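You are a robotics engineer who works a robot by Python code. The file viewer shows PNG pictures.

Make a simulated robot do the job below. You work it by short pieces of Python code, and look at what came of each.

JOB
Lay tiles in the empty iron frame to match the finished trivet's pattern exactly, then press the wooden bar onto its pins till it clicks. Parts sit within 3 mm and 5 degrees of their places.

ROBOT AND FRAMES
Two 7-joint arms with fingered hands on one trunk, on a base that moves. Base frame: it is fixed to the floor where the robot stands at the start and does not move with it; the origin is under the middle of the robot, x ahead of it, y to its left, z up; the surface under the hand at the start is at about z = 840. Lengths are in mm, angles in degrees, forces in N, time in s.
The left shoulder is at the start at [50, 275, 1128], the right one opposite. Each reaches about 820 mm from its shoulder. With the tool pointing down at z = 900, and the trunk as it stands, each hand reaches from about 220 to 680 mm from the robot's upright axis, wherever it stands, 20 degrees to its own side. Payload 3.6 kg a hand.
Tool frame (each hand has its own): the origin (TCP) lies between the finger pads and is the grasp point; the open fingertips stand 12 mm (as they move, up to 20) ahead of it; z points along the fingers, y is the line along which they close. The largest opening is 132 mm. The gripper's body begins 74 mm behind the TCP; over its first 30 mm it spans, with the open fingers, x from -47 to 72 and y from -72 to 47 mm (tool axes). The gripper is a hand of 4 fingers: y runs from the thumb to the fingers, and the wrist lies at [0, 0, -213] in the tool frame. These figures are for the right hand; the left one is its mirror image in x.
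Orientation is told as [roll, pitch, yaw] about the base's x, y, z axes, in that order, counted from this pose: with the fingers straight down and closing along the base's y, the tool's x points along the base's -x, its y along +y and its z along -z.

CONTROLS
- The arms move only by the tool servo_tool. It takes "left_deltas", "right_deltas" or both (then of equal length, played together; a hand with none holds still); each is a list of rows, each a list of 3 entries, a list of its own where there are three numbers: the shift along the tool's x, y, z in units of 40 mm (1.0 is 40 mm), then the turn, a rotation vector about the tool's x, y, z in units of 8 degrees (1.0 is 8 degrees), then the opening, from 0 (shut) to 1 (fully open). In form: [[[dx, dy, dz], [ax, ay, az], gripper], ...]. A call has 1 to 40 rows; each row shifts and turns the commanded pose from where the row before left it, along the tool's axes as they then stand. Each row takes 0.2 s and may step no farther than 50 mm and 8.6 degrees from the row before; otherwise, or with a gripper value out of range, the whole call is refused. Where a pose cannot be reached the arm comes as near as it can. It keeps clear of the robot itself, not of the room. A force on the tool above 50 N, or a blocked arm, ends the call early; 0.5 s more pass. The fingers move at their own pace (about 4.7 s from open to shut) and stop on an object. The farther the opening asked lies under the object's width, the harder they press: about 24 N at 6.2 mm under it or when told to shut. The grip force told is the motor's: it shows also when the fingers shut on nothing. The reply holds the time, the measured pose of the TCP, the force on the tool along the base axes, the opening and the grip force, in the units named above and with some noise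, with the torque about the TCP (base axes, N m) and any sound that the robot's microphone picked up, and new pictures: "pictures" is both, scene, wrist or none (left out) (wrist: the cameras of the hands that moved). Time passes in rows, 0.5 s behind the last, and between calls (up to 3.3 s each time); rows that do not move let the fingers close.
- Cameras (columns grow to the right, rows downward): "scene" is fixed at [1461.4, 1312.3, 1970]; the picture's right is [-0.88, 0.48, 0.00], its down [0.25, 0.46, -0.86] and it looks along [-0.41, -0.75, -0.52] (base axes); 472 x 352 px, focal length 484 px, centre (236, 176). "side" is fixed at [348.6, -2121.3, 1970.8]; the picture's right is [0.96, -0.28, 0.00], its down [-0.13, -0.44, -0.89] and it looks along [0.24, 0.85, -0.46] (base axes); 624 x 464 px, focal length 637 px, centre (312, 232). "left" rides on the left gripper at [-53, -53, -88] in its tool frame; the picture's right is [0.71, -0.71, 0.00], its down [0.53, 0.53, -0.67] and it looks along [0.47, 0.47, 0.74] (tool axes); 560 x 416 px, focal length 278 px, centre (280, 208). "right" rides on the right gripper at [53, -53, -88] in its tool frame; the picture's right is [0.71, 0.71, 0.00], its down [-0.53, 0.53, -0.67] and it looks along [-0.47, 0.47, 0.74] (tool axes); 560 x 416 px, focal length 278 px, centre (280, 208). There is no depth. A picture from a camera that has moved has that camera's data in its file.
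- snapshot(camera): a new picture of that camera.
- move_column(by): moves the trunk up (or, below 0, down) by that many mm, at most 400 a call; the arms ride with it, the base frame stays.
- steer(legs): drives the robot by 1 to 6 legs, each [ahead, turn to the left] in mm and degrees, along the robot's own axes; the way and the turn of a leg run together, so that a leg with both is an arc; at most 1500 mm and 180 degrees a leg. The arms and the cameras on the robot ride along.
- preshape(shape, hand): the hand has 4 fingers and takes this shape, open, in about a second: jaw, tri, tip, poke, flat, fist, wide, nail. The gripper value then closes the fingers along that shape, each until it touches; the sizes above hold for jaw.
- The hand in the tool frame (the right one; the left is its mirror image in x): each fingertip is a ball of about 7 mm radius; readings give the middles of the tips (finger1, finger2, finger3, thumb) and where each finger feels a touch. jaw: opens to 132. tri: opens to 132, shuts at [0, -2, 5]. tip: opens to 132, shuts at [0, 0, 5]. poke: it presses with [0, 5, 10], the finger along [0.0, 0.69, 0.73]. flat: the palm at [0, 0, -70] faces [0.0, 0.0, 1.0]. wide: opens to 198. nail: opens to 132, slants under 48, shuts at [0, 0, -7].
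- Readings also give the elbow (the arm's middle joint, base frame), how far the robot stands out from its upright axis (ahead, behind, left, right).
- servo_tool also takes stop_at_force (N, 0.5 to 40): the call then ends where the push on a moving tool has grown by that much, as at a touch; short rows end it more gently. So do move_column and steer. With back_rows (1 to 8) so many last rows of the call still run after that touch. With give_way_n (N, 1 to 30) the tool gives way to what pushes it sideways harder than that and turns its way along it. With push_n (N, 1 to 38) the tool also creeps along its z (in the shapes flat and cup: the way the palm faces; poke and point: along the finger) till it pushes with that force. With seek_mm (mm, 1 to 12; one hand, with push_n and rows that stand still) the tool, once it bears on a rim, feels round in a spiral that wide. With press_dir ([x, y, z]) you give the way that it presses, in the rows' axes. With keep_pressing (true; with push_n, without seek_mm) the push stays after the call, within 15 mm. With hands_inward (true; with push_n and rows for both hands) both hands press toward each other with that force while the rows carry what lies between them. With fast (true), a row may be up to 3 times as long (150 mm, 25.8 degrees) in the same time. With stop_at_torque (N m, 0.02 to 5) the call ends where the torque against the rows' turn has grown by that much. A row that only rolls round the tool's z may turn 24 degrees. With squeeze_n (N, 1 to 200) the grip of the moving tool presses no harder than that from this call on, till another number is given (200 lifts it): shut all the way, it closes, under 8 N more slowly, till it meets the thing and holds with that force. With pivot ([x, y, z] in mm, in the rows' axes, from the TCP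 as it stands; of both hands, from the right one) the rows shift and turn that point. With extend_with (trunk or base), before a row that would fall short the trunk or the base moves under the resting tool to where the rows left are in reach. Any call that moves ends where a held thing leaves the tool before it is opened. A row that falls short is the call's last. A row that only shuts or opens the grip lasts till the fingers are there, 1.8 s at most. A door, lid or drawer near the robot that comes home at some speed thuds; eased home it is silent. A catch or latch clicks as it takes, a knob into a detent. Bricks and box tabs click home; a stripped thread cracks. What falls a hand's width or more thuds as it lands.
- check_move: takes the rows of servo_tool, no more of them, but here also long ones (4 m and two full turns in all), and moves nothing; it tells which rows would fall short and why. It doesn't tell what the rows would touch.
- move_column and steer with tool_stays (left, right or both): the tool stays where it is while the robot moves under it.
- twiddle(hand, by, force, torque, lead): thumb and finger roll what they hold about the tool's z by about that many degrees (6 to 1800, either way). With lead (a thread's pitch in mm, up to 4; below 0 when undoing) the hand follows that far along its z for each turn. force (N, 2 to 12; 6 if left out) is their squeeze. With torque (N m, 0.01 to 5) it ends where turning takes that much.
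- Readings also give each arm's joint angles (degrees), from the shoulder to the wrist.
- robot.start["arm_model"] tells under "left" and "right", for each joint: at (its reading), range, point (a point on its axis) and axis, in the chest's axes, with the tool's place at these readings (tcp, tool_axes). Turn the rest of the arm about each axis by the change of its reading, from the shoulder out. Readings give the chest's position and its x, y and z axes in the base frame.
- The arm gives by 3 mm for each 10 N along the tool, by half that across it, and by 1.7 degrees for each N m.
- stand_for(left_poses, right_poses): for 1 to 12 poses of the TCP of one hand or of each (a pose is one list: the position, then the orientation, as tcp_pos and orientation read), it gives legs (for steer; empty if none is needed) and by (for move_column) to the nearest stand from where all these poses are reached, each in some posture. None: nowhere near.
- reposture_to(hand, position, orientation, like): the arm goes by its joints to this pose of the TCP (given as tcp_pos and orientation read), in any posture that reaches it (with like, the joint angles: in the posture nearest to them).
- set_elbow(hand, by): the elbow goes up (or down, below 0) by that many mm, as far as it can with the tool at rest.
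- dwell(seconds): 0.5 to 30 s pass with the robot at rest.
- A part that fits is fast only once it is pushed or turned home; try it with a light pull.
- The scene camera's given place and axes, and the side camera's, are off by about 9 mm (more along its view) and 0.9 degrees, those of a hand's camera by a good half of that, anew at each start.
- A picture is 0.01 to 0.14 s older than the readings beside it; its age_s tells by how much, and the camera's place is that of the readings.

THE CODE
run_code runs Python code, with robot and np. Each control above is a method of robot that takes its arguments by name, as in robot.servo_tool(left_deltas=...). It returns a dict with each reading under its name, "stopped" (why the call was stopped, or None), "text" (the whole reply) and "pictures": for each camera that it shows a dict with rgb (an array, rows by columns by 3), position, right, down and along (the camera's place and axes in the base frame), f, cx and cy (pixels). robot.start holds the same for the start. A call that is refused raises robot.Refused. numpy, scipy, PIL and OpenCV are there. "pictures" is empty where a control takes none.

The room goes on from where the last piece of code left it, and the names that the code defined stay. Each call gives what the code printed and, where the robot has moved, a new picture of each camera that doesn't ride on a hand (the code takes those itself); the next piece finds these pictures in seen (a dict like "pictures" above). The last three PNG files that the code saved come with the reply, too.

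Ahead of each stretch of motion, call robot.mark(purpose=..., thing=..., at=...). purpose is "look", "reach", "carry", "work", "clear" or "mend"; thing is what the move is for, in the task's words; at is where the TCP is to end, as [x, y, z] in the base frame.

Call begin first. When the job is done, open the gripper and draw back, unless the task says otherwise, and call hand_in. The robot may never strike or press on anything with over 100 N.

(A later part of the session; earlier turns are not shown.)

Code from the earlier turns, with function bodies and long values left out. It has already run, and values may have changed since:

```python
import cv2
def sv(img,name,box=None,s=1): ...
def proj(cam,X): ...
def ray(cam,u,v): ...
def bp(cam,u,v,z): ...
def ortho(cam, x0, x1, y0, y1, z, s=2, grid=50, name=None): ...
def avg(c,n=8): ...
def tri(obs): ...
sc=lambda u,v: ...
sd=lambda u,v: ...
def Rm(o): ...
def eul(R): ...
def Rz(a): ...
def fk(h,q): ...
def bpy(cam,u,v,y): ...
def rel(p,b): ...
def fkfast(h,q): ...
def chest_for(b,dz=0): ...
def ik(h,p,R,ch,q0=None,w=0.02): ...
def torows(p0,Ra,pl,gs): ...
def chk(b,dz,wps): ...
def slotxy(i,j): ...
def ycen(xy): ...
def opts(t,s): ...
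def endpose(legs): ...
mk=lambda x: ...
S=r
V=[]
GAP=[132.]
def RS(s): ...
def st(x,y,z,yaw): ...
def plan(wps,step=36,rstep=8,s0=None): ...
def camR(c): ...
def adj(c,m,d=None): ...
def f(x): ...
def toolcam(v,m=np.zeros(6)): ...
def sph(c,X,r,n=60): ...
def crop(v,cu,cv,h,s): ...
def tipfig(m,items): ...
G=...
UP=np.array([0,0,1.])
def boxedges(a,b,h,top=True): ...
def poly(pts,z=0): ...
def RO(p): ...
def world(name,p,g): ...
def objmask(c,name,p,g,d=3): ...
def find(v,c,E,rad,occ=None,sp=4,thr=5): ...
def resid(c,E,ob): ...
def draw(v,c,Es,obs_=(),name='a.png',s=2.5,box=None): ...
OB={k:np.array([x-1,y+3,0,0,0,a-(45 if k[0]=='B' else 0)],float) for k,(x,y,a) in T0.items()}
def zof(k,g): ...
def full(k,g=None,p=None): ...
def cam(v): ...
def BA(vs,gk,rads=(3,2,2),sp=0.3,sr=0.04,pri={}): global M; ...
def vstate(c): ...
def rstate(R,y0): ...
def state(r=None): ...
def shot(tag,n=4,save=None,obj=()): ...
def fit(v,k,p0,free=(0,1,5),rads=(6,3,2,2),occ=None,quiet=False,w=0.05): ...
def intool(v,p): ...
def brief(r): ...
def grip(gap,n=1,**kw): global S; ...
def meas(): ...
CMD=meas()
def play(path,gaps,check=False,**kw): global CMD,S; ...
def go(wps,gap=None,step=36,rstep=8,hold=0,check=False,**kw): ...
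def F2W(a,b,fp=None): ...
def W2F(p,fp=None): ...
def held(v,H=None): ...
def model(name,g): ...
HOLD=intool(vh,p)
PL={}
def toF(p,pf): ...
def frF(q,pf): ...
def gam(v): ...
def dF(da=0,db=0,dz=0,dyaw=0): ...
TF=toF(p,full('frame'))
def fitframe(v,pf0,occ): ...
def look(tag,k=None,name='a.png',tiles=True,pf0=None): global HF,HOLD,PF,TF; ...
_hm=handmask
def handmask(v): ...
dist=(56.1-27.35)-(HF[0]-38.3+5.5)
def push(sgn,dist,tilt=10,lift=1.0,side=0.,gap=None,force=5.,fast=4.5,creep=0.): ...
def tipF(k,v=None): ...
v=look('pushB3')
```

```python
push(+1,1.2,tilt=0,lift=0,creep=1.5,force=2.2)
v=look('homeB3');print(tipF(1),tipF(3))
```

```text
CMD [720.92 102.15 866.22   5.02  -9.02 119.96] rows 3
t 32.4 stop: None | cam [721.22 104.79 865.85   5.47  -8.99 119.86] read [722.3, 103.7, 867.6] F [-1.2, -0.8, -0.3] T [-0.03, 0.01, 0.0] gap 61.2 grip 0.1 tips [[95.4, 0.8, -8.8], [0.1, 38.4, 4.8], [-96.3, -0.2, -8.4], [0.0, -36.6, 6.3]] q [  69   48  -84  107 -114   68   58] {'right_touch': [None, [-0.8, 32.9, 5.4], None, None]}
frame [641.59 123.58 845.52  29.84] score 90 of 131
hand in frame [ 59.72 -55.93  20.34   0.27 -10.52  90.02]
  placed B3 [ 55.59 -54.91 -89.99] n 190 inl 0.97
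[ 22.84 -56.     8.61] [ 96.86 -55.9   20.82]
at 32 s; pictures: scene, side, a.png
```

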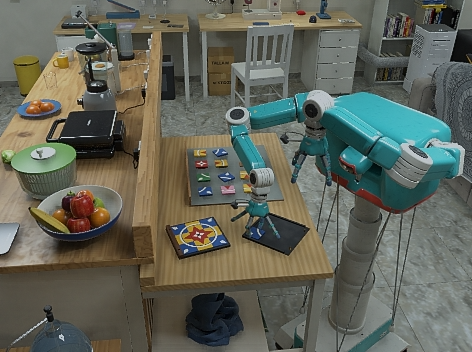

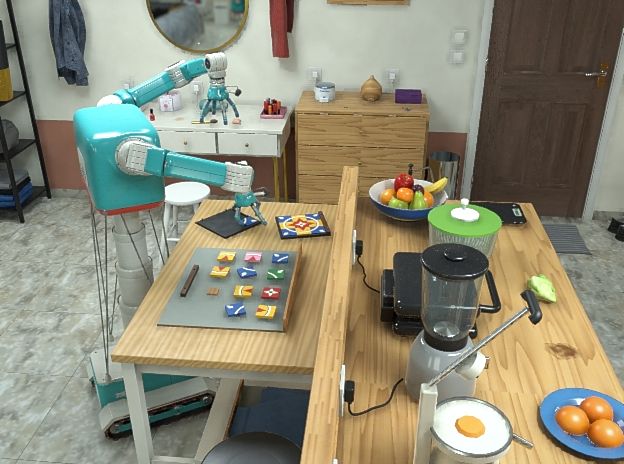

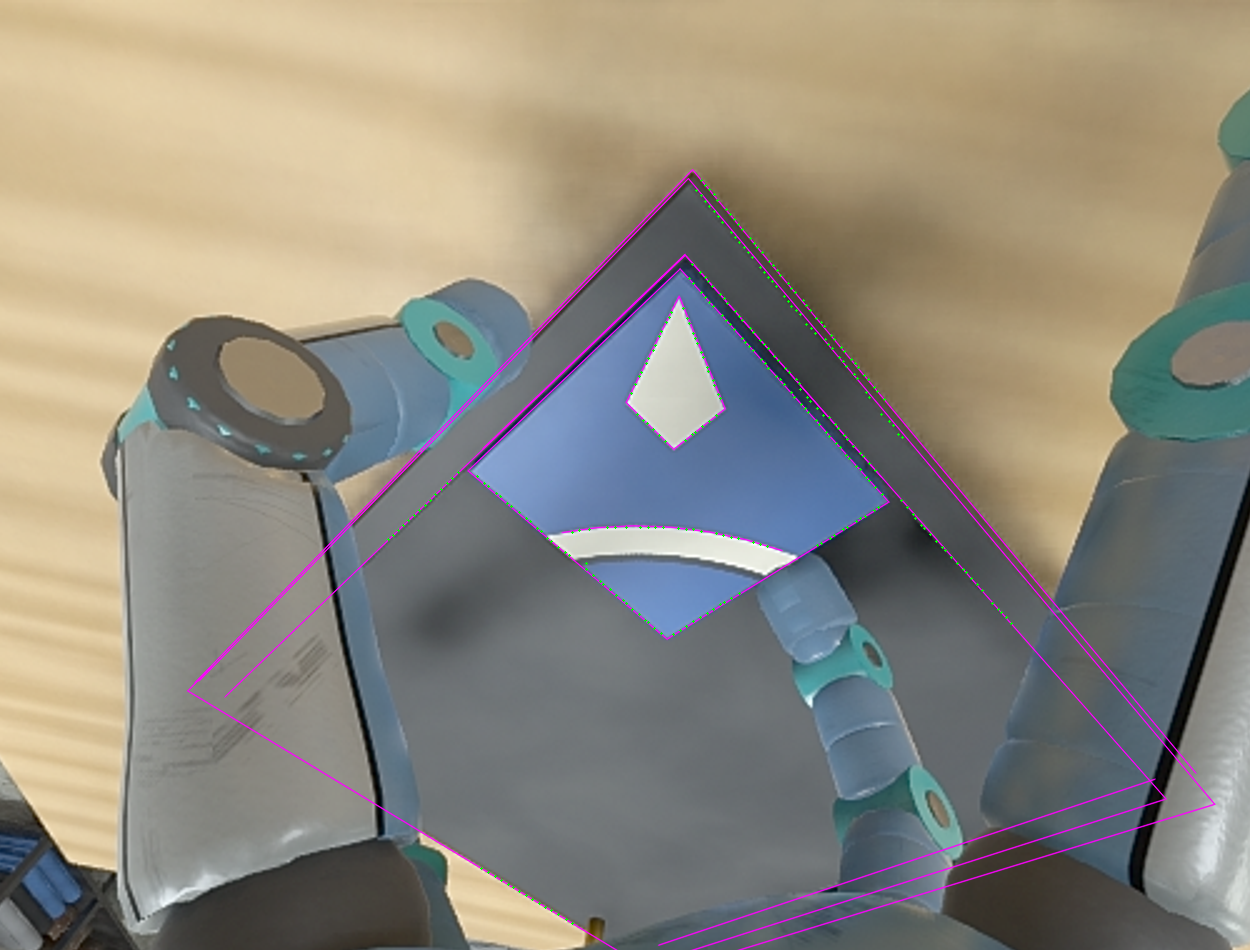

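```python
PL['B3']=v['pl']['B3'];G.update(fi=83.2,fr=7.85,fz=845.8);OB['frame']=st(640.8,123.1,0,29.87)
def back(sgn,b=2.5,up=14):
    R=RS(CMD);d=sgn*R[:,1];d[2]=0;return CMD+np.r_[d*b+UP*up,0,0,0]
robot.mark(purpose='reach',thing='blue corner tile',at=[636,-288,866])
go([back(1),st(710,65,905,116)],step=25)
S=robot.preshape(shape='nail',hand='right');brief(S)
def hoverlook(k,tag='pre',name='a.png'):
    v=shot(tag+k);best=None
    for dx,dy in[(0,0),(3,0),(-3,0),(0,3),(0,-3)]:
        p,ob=fit(v,k,full(k)+[dx,dy,0,0,0,0],rads=(8,5,3),quiet=True);p,ob=fit(v,k,p,free=(0,1,2,5),rads=(3,2,2),quiet=True)
        sc_=np.sum(np.exp(-(resid(cam(v),world(k,p,G),ob)/0.6)**2))
        if best is None or sc_>best[0]:best=(sc_,p,ob)
    sc_,p,ob=best;print(k,p,'score %.0f of %d'%(sc_,len(ob)),'in tool',intool(v,p)[0])
    if name: draw(v,cam(v),[world(k,p,G)],[ob],name=name,s=2)
    return v,p
go([st(636,-287.6,895,95.9)],gap=68,check=True)
v,p=hoverlook('B2')
```

```text
CMD [710.  65. 905.  -0.   0. 116.] rows 5
t 33.7 stop: None | cam [710.12  65.8  904.05   0.48  -0.29 116.12] read [711.5, 66.0, 905.4] F [-0.9, 0.2, -0.2] T [0.02, 0.02, 0.02] gap 59.3 grip 0.1 tips [[94.6, -0.1, -7.5], [-0.4, 37.5, 5.2], [-96.3, -0.2, -8.4], [0.0, -36.6, 6.3]] q [ 73  53 -82 108 -99  75  54] {}
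t 34.6 stop: None | cam [710.15  66.01 903.91   0.43  -0.31 116.13] read [711.5, 66.2, 905.2] F [-0.1, 0.8, 0.2] T [0.01, -0.01, 0.02] gap 126.7 grip 0.1 tips [[94.6, -0.1, -7.5], [0.2, 72.7, 4.5], [-96.3, -0.2, -8.4], [0.6, -71.1, 5.2]] q [ 73  53 -82 108 -99  75  54] {}
CMD [ 636.  -287.6  895.     0.     0.    95.9] rows 12
t 37.9 stop: None | cam [ 636.06 -287.04  891.75    0.4    -0.08   96.01] read [635.9, -287.3, 892.8] F [0.4, 0.4, 0.2] T [-0.03, 0.01, -0.01] gap 67.6 grip 0.1 tips [[93.3, 0.4, -6.2], [0.3, 40.8, 3.4], [-94.8, 0.0, -8.2], [0.0, -41.0, 2.6]] q [ 50 106 -85 114 -88  50  23] {}
B2 [ 637.19 -287.57  862.32    0.      0.   -174.09] score 200 of 233 in tool [ 0.85 -1.01 29.43]
at 38 s; pictures: scene, side, a.png
```

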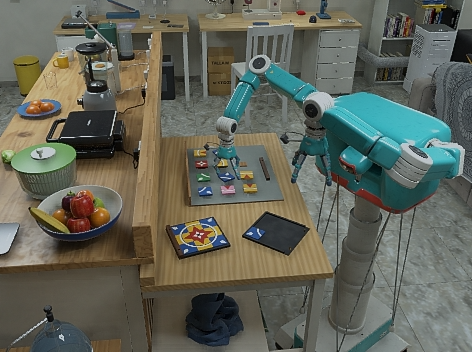

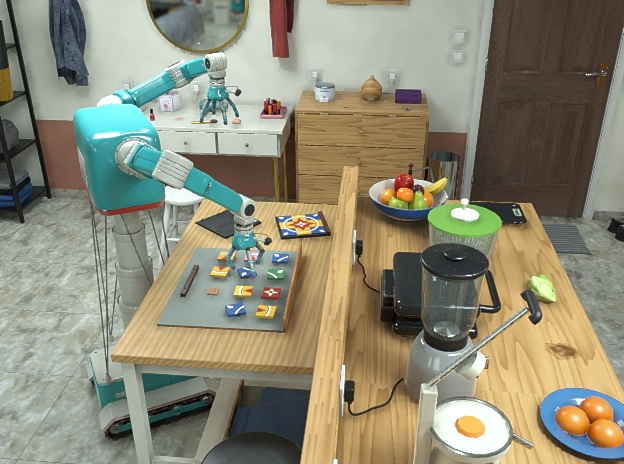

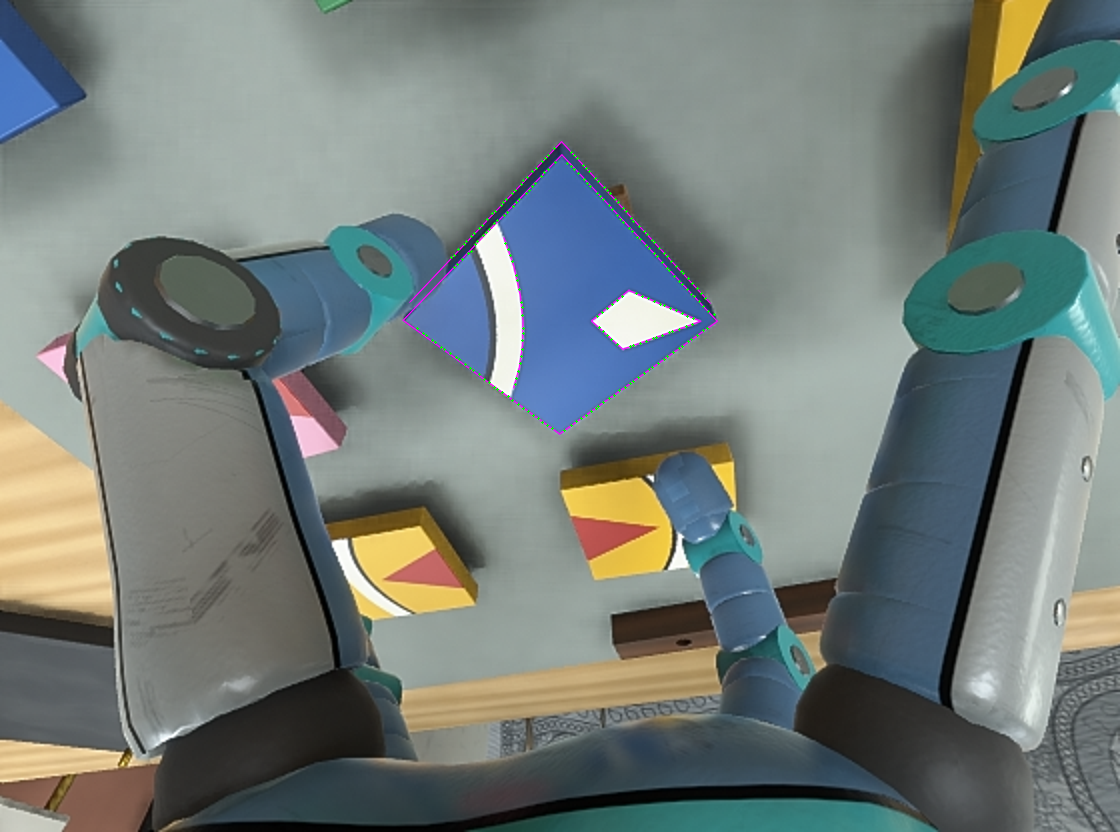

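```python
for i in range(2):
    S=robot.dwell(seconds=1.0);brief(S);v,p=hoverlook('B2',name=None)
```

```text
t 38.9 stop: None | cam [ 636.16 -286.82  891.76    0.41   -0.08   96.01] read [636.1, -287.2, 892.8] F [-0.6, -0.3, -0.8] T [0.01, -0.01, 0.01] gap 67.6 grip 0.0 tips [[91.9, -0.4, -6.3], [0.3, 40.8, 3.4], [-94.8, 0.0, -8.2], [0.0, -41.0, 2.6]] q [ 50 106 -85 114 -88  50  23] {'left_mean force': [0.11, 0.07, -0.04], 'right_mean force': [0.2, 0.02, -0.35]}
B2 [ 637.13 -287.58  862.28    0.      0.   -174.1 ] score 199 of 232 in tool [ 1.06 -0.83 29.47]
t 39.9 stop: None | cam [ 636.06 -286.92  891.75    0.4    -0.08   96.01] read [636.0, -287.2, 892.8] F [0.0, -1.5, 0.3] T [-0.02, -0.01, -0.01] gap 67.6 grip 0.0 tips [[91.9, -0.4, -6.3], [0.3, 40.8, 3.4], [-94.8, 0.0, -8.2], [0.0, -41.0, 2.6]] q [ 50 106 -85 114 -88  50  23] {'left_mean force': [0.11, -0.08, -0.06], 'right_mean force': [0.03, 0.12, 0.01]}
B2 [ 637.08 -287.63  862.28    0.      0.   -174.09] score 200 of 233 in tool [ 1.01 -0.88 29.47]
at 40 s; pictures: scene, side
```

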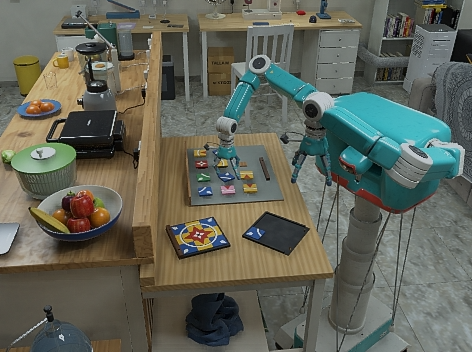

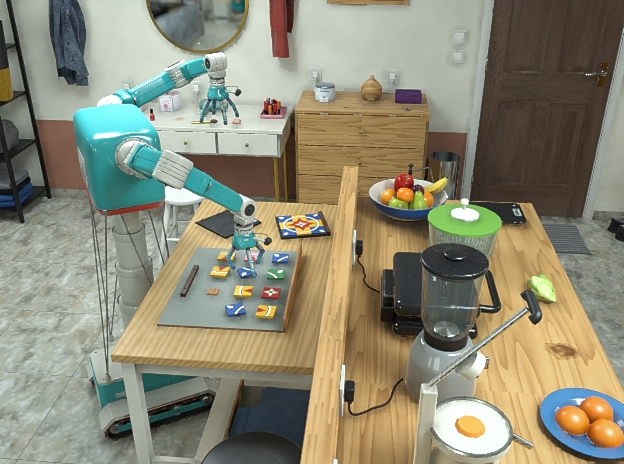

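```python
S=robot.preshape(shape='tip',hand='right')
def graspgoal(v,p,yawoff,zt=3.0,tilt=(0,0),off=(0,0.3)):
    y=p[5]+yawoff;y+=360*round((CMD[5]-y)/360);g=np.r_[0,0,0,tilt[0],tilt[1],y];g[:3]=p[:3]-RS(g)@[off[0],off[1],zt];return CMD+g-v['st']
g=graspgoal(v,p,270)
path=plan([g+[0,0,16,0,0,0]],step=1.6,s0=CMD);path+=[path[-1]]*max(0,10-len(path));path+=plan([g],step=6,s0=path[-1])
play(path,[64]*len(path),stop_at_force=5)
v,p=hoverlook('B2','at')
```

```text
CMD [ 637.31 -288.27  868.53   -0.4     0.08   95.81] rows 15
t 45.6 stop: None | cam [ 636.28 -287.15  866.47   -0.04    0.2    95.47] read [636.7, -287.7, 866.4] F [0.2, 0.1, 0.2] T [0.02, -0.02, 0.04] gap 62.2 grip 0.0 tips [[94.2, 0.0, -7.0], [0.0, 38.8, 5.1], [-93.4, -0.3, -6.0], [-0.4, -36.9, 6.1]] q [ 48 102 -86 112 -90  48  25] {}
B2 [ 634.76 -287.77  863.12    0.      0.   -174.04] score 214 of 253 in tool [0.46 1.56 3.35]
at 46 s; pictures: scene, side, a.png
```

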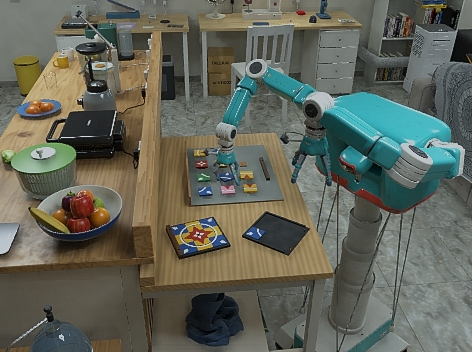

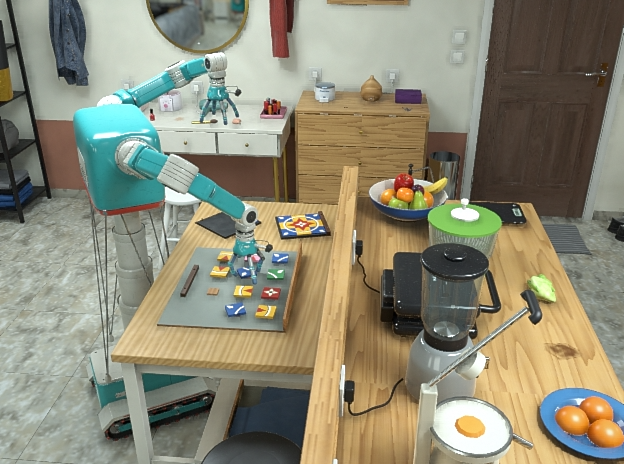

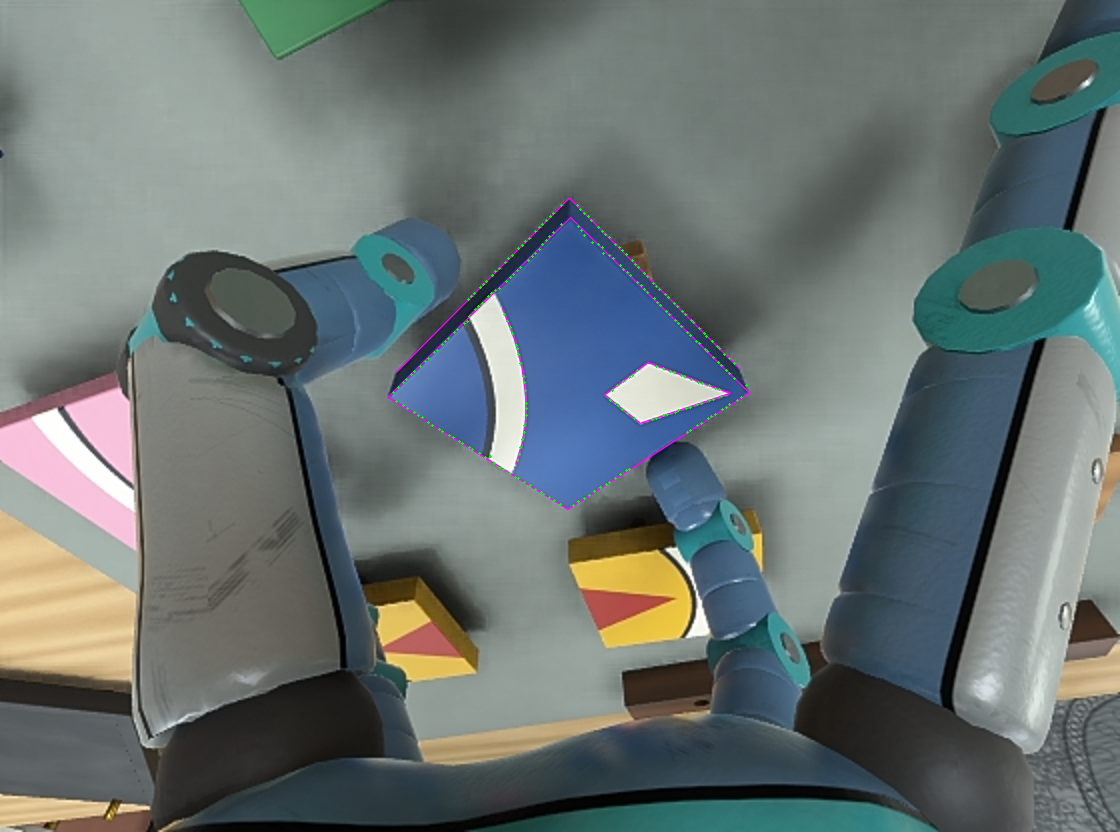

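```python
grip(47,1,squeeze_n=4)
v=shot('gripB2');p,ob=fit(v,'B2',held(v,intool(V[-2],p)),free=range(6));HOLD=intool(v,p);print(HOLD[0])
if S['right_grasp_force']>2.5:
    xy=F2W(-38,-54.5)
    robot.mark(purpose='carry',thing='blue corner tile',at=[*xy,860])
    go([CMD+[0,0,24,0,0,0],np.r_[645,-130,905,CMD[3:5],106],np.r_[xy,895,CMD[3:5],119.9],np.r_[xy,871,CMD[3:5],119.9]],step=32,check=True)
    v=look('lowB2','B2')
```

```text
t 46.7 stop: None | cam [ 636.25 -287.09  866.37   -0.04    0.2    95.51] read [636.7, -287.7, 866.3] F [0.3, 0.3, 0.5] T [0.01, 0.0, 0.01] gap 51.3 grip 4.5 tips [[89.8, 0.1, -4.6], [0.1, 33.8, 4.7], [-91.1, -0.2, -5.8], [0.5, -31.8, 4.9]] q [ 48 102 -86 112 -90  48  25] {'left_mean force': [-0.03, 0.02, -0.03], 'right_mean force': [-0.05, 0.2, -0.01], 'right_touch': [None, [-0.6, 29.3, 5.3], None, [0.5, -26.3, 5.0]]}
fit B2 [ 634.2  -287.97  863.5    -0.31   -0.58 -174.18] n 222 med 0.12 inl 0.92
[0.68 2.12 2.87]
CMD [634.99  56.91 871.    -0.4    0.08 119.9 ] rows 15
t 50.4 stop: None | cam [636.48  57.11 869.76  -0.07   0.22 119.92] read [635.9, 56.8, 870.6] F [-0.1, 0.1, -0.1] T [0.0, -0.02, -0.02] gap 50.7 grip 4.4 tips [[89.2, -0.1, -3.3], [0.1, 33.8, 4.7], [-86.1, 0.1, -0.4], [0.5, -31.8, 4.9]] q [  67   54  -85  121 -108   75   63] {'right_touch': [None, [0.3, 29.5, 4.8], None, [0.3, -26.1, 4.8]]}
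frame [641.3  121.91 846.45  29.94] score 226 of 284
hand in frame [-36.52 -53.75  23.31   0.06   0.23  89.97]
held B2 [ -38.47  -54.5    20.38   -0.29   -0.15 -179.68] in tool [0.75 1.94 2.94]
  placed B3 [ 55.28 -55.14 -90.19] n 64 inl 0.97
at 50 s; pictures: scene, side, a.png
```

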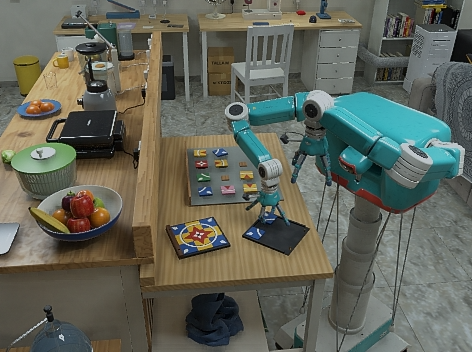

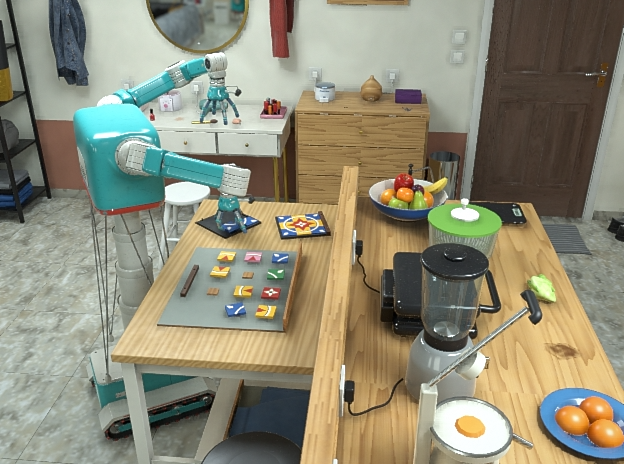

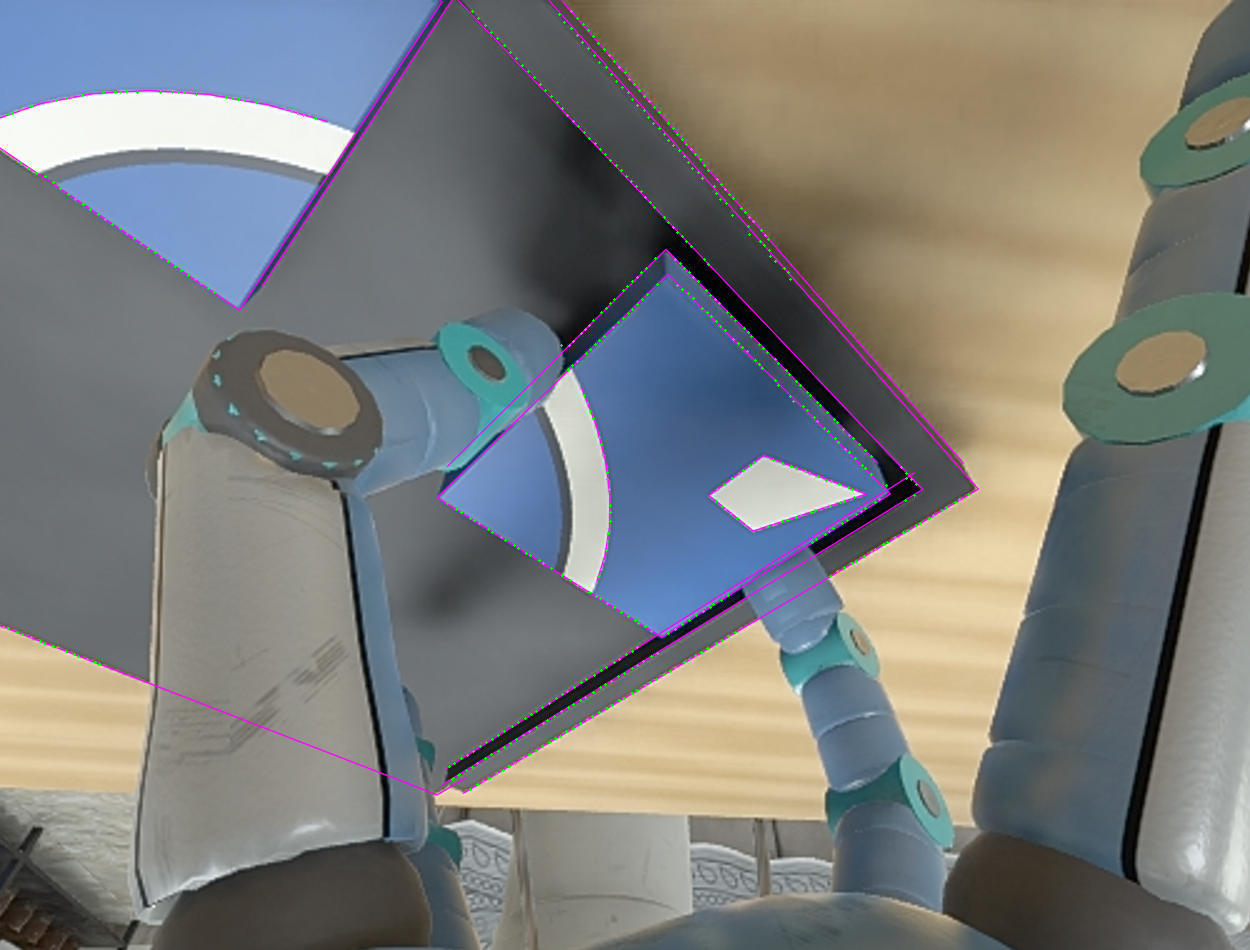

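```python
def wrap90(a): return (a+45)%90-45
def setdown(k,a,b,hz=14.0,force=4):
    dy=-wrap90(TF[5]);da,db=a-TF[0],b-TF[1];dz=hz-HF[2]
    go([CMD+dF(da*.85,db*.85,dz*.3,dy),CMD+dF(da,db,dz,dy)],step=3,stop_at_force=force)
    return look('down'+k,k)
v=setdown('B2',-38,-55.0)
```

```text
CMD [635.65  56.72 861.69  -0.4    0.08 119.58] rows 5
t 51.8 stop: None | cam [636.32  59.94 860.87  -0.09   0.24 119.46] read [636.6, 57.1, 861.3] F [0.2, -0.1, -0.8] T [0.02, 0.02, -0.01] gap 50.7 grip 4.2 tips [[89.2, -0.1, -3.3], [0.1, 33.8, 4.7], [-86.1, 0.1, -0.4], [0.5, -31.8, 4.9]] q [  66   53  -86  120 -110   74   63] {'right_touch': [None, [-0.1, 29.1, 4.9], None, [-0.3, -26.7, 5.3]]}
frame [641.17 123.44 845.99  29.92] score 298 of 359
hand in frame [-35.88 -52.62  14.88   0.04   0.25  89.53]
held B2 [ -37.85  -53.34   11.92   -0.31   -0.16 -180.13] in tool [0.74 1.95 2.97]
  placed B3 [ 55.55 -54.99 -90.14] n 114 inl 0.83
at 52 s; pictures: scene, side, a.png
```

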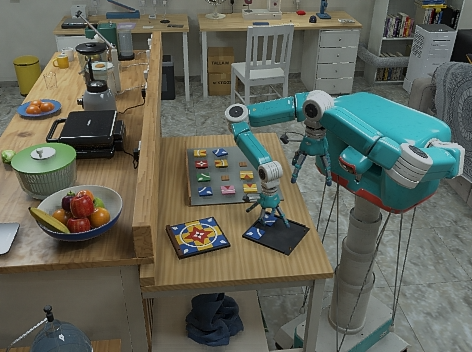

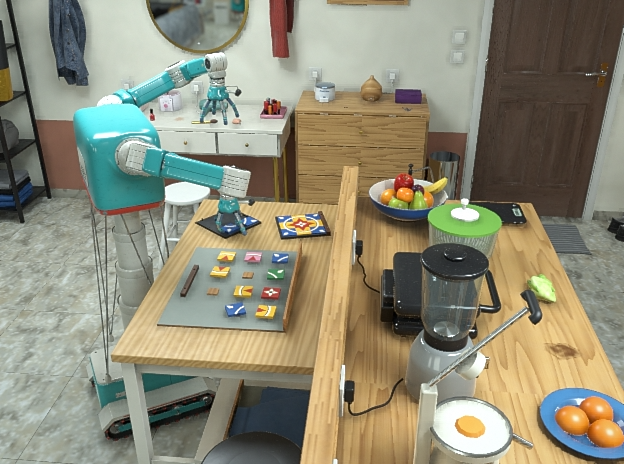

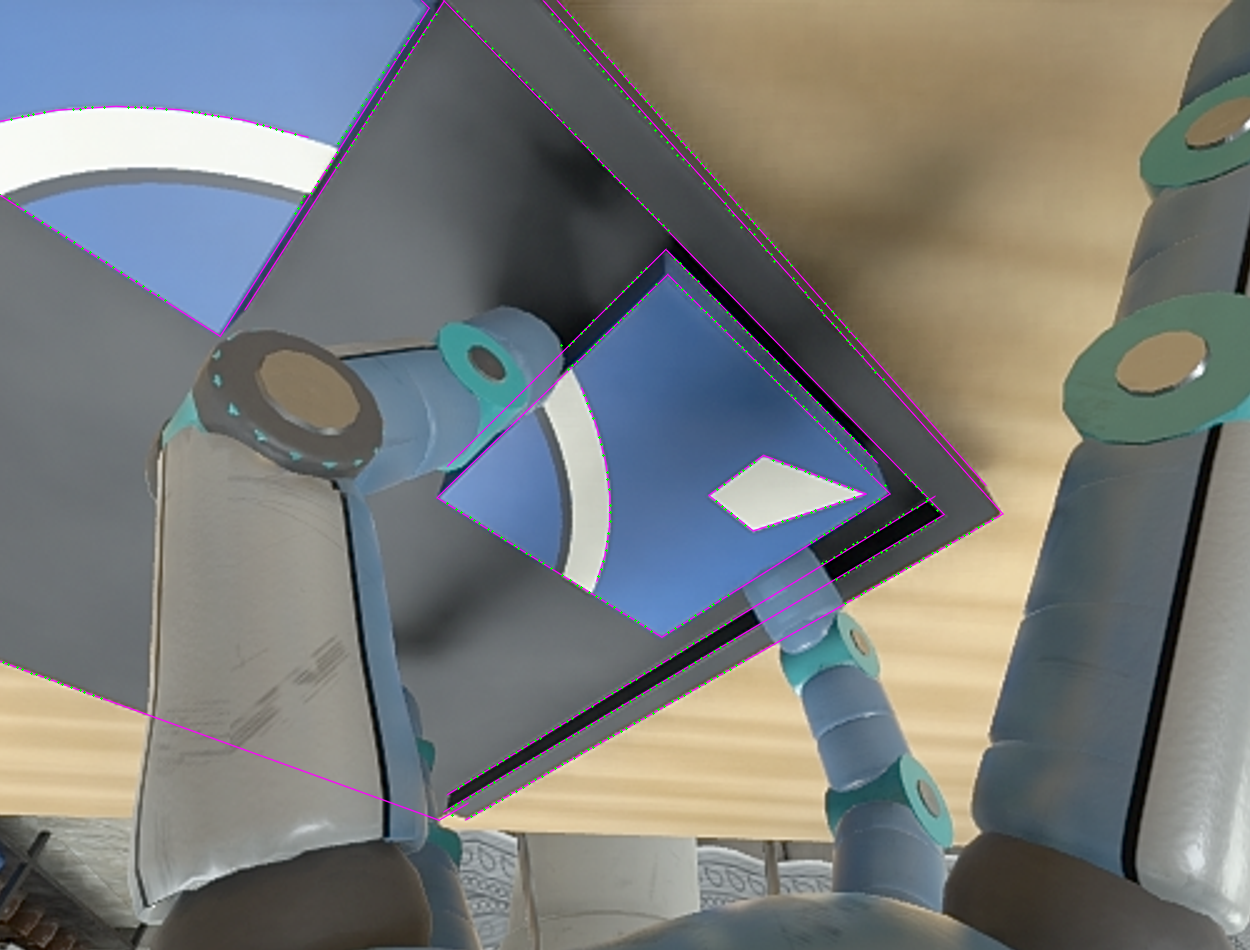

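```python
go([CMD+dF(0,-2.8,-0.9)],step=2)
v=look('snugB2','B2',name=None)
if abs(TF[1]+55.4)<0.9:
    grip(60,1);PL['B2']=np.r_[TF[:2],G['h'],0,0,TF[5]];v=look('relB2',name=None);print(tipF(3))
    robot.mark(purpose='work',thing='blue corner tile',at=[*F2W(-59,-55),867])
    push(-1,(tipF(3)[0]-5.3)-(-55.6+27.35)-0.7,tilt=9,lift=14.4-HF[2],creep=2.2,force=3.5)
    PL['B2'][0]=-55.5;v=look('homeB2');print(tipF(3))
```

```text
CMD [637.04  54.29 860.79  -0.4    0.08 119.58] rows 3
t 52.6 stop: None | cam [636.91  57.44 859.23  -0.01   0.26 119.39] read [636.8, 55.8, 861.1] F [-0.9, 0.5, -0.4] T [-0.01, -0.02, -0.02] gap 50.7 grip 3.8 tips [[89.2, -0.1, -3.3], [0.1, 33.8, 4.7], [-86.1, 0.1, -0.4], [0.5, -31.8, 4.9]] q [  66   54  -86  120 -110   74   63] {'right_touch': [None, [0.4, 28.7, 5.1], None, [-0.3, -25.6, 5.0]]}
frame [641.39 123.64 845.08  29.89] score 312 of 400
hand in frame [-36.88 -55.16  14.15   0.12   0.23  89.5 ]
held B2 [ -38.94  -55.59   11.07    0.1    -0.09 -180.2 ] in tool [0.46 2.05 3.09]
  placed B3 [ 55.35 -55.08 -90.12] n 136 inl 0.82
t 53.9 stop: None | cam [637.58  54.82 859.06   0.02   0.2  119.46] read [637.1, 55.8, 860.3] F [0.7, -0.8, -1.5] T [-0.01, -0.01, 0.02] gap 59.0 grip 0.0 tips [[91.3, -0.4, -5.8], [0.0, 37.5, 5.7], [-91.9, -0.1, -6.1], [-0.1, -37.5, 5.5]] q [  66   54  -86  120 -110   74   63] {'left_mean force': [-0.15, -0.08, 0.11], 'right_mean force': [-0.24, 0.22, -0.25]}
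frame [641.69 121.69 845.49  29.98] score 312 of 410
hand in frame [-36.97 -55.87  13.57   0.12   0.16  89.48]
  placed B3 [ 55.11 -55.08 -90.16] n 127 inl 0.80
  placed B2 [ -38.78  -55.62 -180.01] n 236 inl 0.79
[  0.51 -56.09   7.97]
CMD [616.71  42.77 867.63  -4.84   7.9  119.58] rows 11
t 56.6 stop: None | cam [617.54  44.67 867.96  -4.23   7.67 119.34] read [617.4, 45.0, 868.7] F [1.1, 0.8, -0.3] T [0.01, -0.02, -0.02] gap 61.1 grip 0.1 tips [[91.2, -0.1, -4.7], [0.0, 37.5, 5.7], [-91.9, -0.1, -6.1], [0.2, -37.9, 4.3]] q [  67   53  -85  118 -100   78   60] {'right_touch': [None, None, None, [0.2, -33.1, 6.1]]}
frame [641.35 121.48 846.81  29.85] score 239 of 309
hand in frame [-58.87 -54.77  21.15   0.15   8.75  89.49]
  placed B3 [ 55.56 -55.02 -90.16] n 62 inl 0.61
  placed B2 [ -56.01  -54.45 -180.  ] n 219 inl 0.81
[-22.07 -55.29  11.13]
at 57 s; pictures: scene, side, a.png
```

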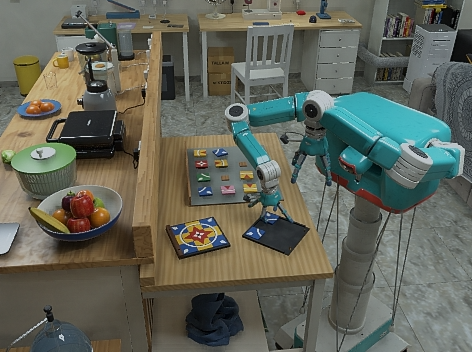

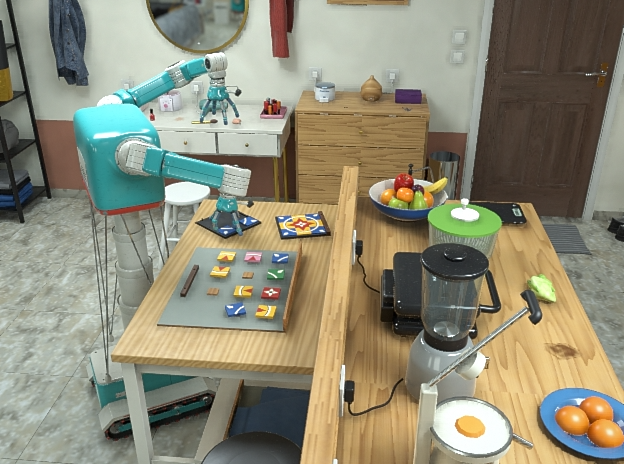

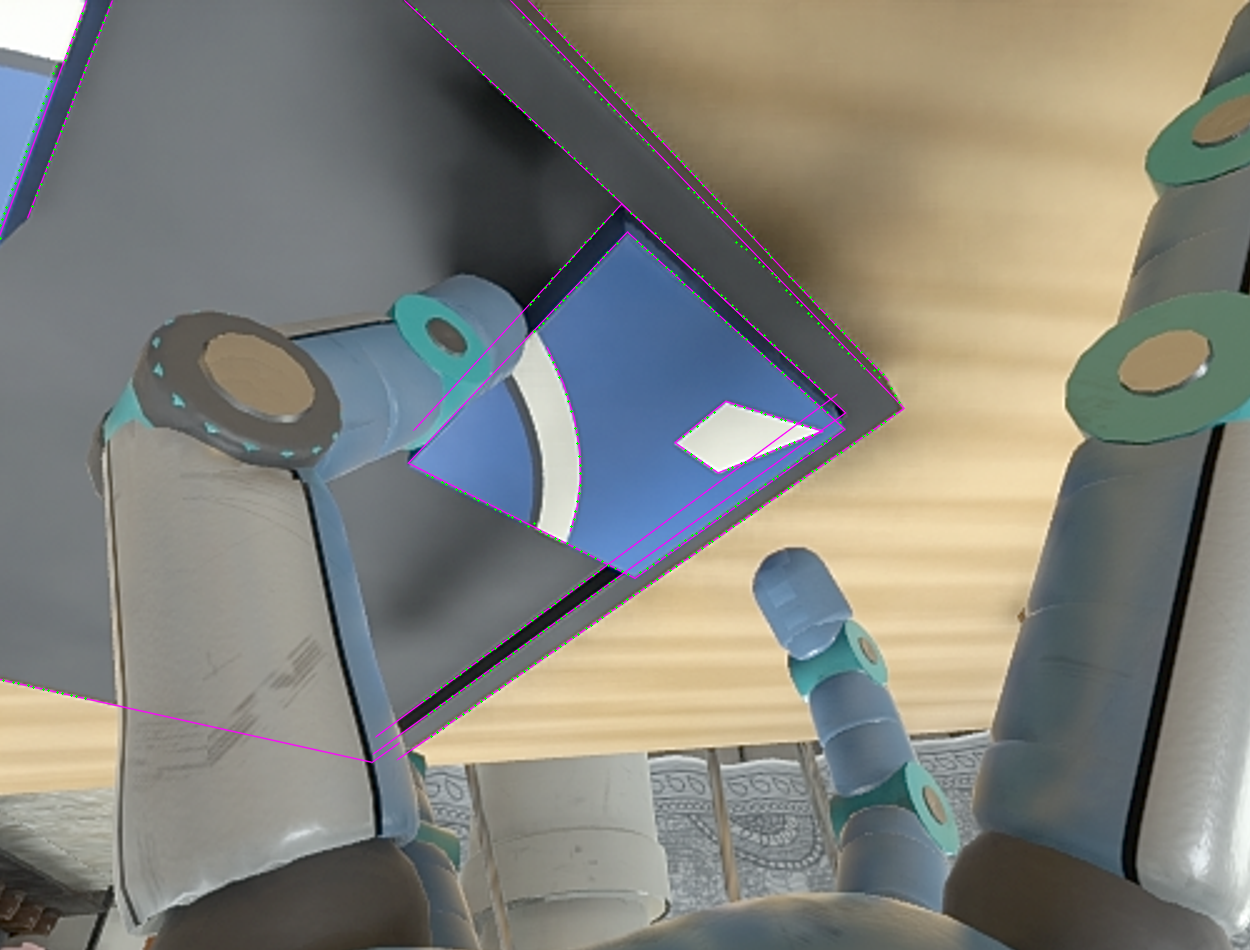

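```python
PL['B2']=v['pl']['B2'];PL['B3'][:2]=[55.5,-55.05];OB['frame']=st(641.2,122.7,0,29.9);G['fz']=845.9
LV=np.array([-0.4,0.0])   # commanded tilt that gives a level hand
def tohover(k,yawoff,yaw,sgn,via=None):
    p=full(k);y=p[5]+yawoff;y+=360*round((yaw-y)/360)
    robot.mark(purpose='reach',thing=NM[k[0]],at=[p[0],p[1],866])
    b=back(sgn,up=20);e=np.r_[p[:2],893,LV,y];m=(b+e)/2;m[2]=910;m[3:5]=LV
    m[:2]=bow(m[:2])
    go([b,m,e],gap=65,step=32,check=True);return hoverlook(k)
def bow(xy,rmin=300):
    sh=np.array([361,-70.]);d=xy-sh;L=np.linalg.norm(d);return sh+d*max(1,rmin/L)
NM={'B':'blue corner tile','Y':'yellow edge tile','R':'red centre tile'}
v,p=tohover('Y2',270,155,-1)
```

```text
CMD [ 549.76 -261.06  893.     -0.4     0.    155.18] rows 14
t 59.9 stop: None | cam [ 548.86 -259.49  891.26   -0.05   -0.13  154.98] read [548.9, -261.4, 891.1] F [-0.9, -0.5, 0.2] T [0.03, 0.0, 0.02] gap 64.1 grip 0.0 tips [[91.2, -0.1, -4.7], [0.5, 38.5, 6.2], [-91.9, -0.1, -6.1], [-0.3, -39.2, 5.5]] q [  47  115  -91  133 -102   44  -22] {}
Y2 [ 550.78 -259.88  862.36    0.      0.   -114.73] score 199 of 217 in tool [ 1.83 -0.46 28.91]
at 60 s; pictures: scene, side, a.png
```

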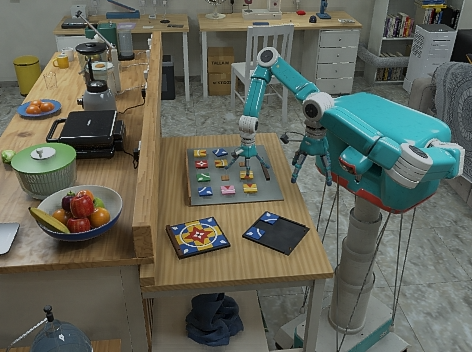

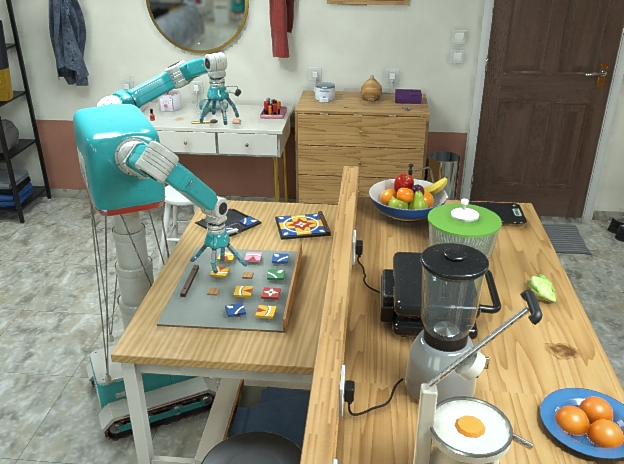

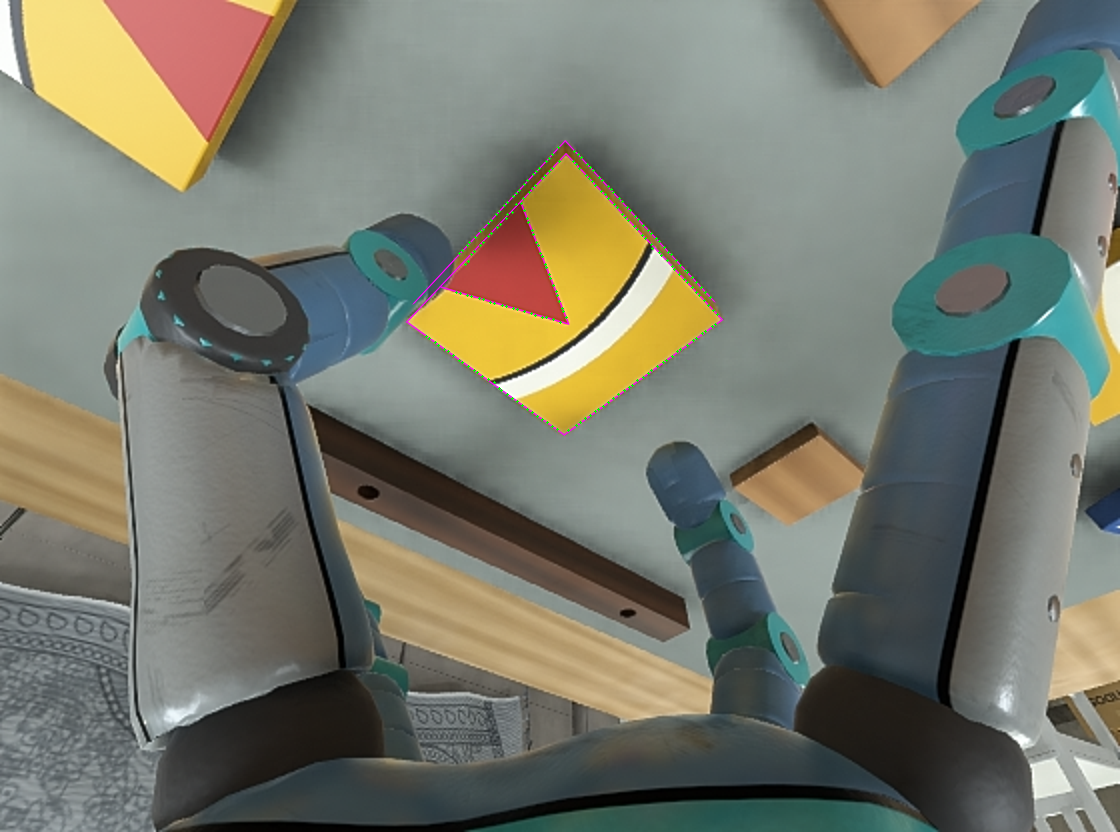

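```python
def pick(k,v,p,yawoff,zt=3.0,tilt=(0,0),sq=4):
    global HOLD
    g=graspgoal(v,p,yawoff,zt,tilt,off=(0,0))
    go([g+[0,0,14,0,0,0],g],step=7,stop_at_force=5)
    v,p=hoverlook(k,'at',name=None);H=intool(v,p);e=H[0]-[0,0,zt]
    if S['stopped'] or abs(e).max()>3.5: sv(v['rgb'],'a.png',s=2);raise RuntimeError('check')
    e=np.where(abs(e)>[2,2.5,0.9],e,0)
    if e.any(): c=CMD+np.r_[RS(CMD)@e,0,0,0];play([c,c,c],[GAP[0],47,47],squeeze_n=sq)
    else: grip(47,1,squeeze_n=sq)
    v=shot('grip'+k);p,ob=fit(v,k,held(v,(H[0]-e,H[1])),free=range(6));HOLD=intool(v,p);print('HOLD',HOLD[0])
    if S['right_grasp_force']<2.5 or HOLD[0][2]>4.8: sv(v['rgb'],'a.png',s=2);raise RuntimeError('grip')
def carry(k,a,b,yaw,z=871,tilt=(0,0)):
    e=np.r_[0,0,z,LV+tilt,yaw];e[:2]=F2W(a,b)-(RS(e)@HOLD[0])[:2]
    robot.mark(purpose='carry',thing=NM[k[0]],at=[e[0],e[1],860])
    u=CMD+[0,0,24,0,0,0];m=(u+e)/2;m[2]=906;m[:2]=bow(m[:2]);h=e.copy();h[2]=892
    go([u,m,h,e],step=32,check=True);return look('low'+k,k)
def rolla(t): return np.cross(Rz(OB['frame'][5])@[1,0,0],UP)[:2]*t   # raises the +a side
pick('Y2',v,p,270)
v=carry('Y2',1.8,-38,209.9,z=873,tilt=rolla(4))
```

```text
CMD [ 551.68 -261.44  867.1    -0.35    0.13  155.46] rows 6
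t 61.5 stop: None | cam [ 551.99 -259.64  863.     -0.09   -0.03  155.38] read [552.9, -262.5, 864.3] F [1.0, 0.8, 0.1] T [0.0, 0.01, -0.03] gap 64.1 grip 0.1 tips [[91.2, -0.1, -4.7], [0.5, 38.5, 6.2], [-91.9, -0.1, -6.1], [-0.3, -39.2, 5.5]] q [  45  110  -92  130 -106   42  -19] {}
Y2 [ 550.52 -260.37  861.78    0.      0.   -114.75] score 240 of 257 in tool [-1.03  1.28  1.22]
CMD [ 551.68 -261.43  868.88   -0.35    0.13  155.46] rows 3
t 62.9 stop: None | cam [ 552.14 -259.72  866.56   -0.09   -0.15  155.53] read [553.3, -261.0, 866.0] F [-0.2, -0.2, 0.4] T [0.0, 0.01, -0.04] gap 51.5 grip 4.1 tips [[86.2, 0.0, -2.3], [-0.3, 31.8, 4.0], [-89.6, -0.8, -2.5], [-0.1, -33.0, 4.7]] q [  45  111  -92  130 -106   42  -19] {'left_mean force': [-0.01, 0.1, 0.24], 'right_mean force': [0.1, 0.1, -0.42], 'right_touch': [None, [0.5, 27.6, 4.8], None, [0.7, -27.9, 4.7]]}
fit Y2 [ 551.63 -259.66  863.92   -0.22   -0.04 -114.56] n 208 med 0.06 inl 0.98
HOLD [-0.5   0.16  2.64]
CMD [661.89  90.96 873.     1.59  -3.47 209.9 ] rows 16
t 67.1 stop: None | cam [661.77  93.03 872.8    1.9   -3.56 209.84] read [662.5, 90.8, 874.0] F [-0.3, 0.0, -0.8] T [0.02, -0.03, 0.0] gap 51.7 grip 4.7 tips [[82.5, 0.2, -0.2], [-0.3, 31.8, 4.0], [-83.8, -0.2, -0.7], [-0.1, -33.0, 4.7]] q [  71   49  -87  116 -110   72  -26] {'right_touch': [None, [-0.3, 27.7, 4.9], None, [0.2, -28.1, 5.0]]}
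frame [640.95 124.98 846.35  29.87] score 110 of 126
hand in frame [  2.15 -38.07  26.45  -0.13  -4.03 179.97]
held Y2 [  1.84 -38.2   23.84  -0.32  -4.96 -90.11] in tool [-0.49  0.13  2.59]
  placed B3 [ 55.83 -55.04 -90.03] n 172 inl 0.93
  placed B2 [ -55.64  -54.73 -179.6 ] n 87 inl 1.00
at 67 s; pictures: scene, side, a.png
```

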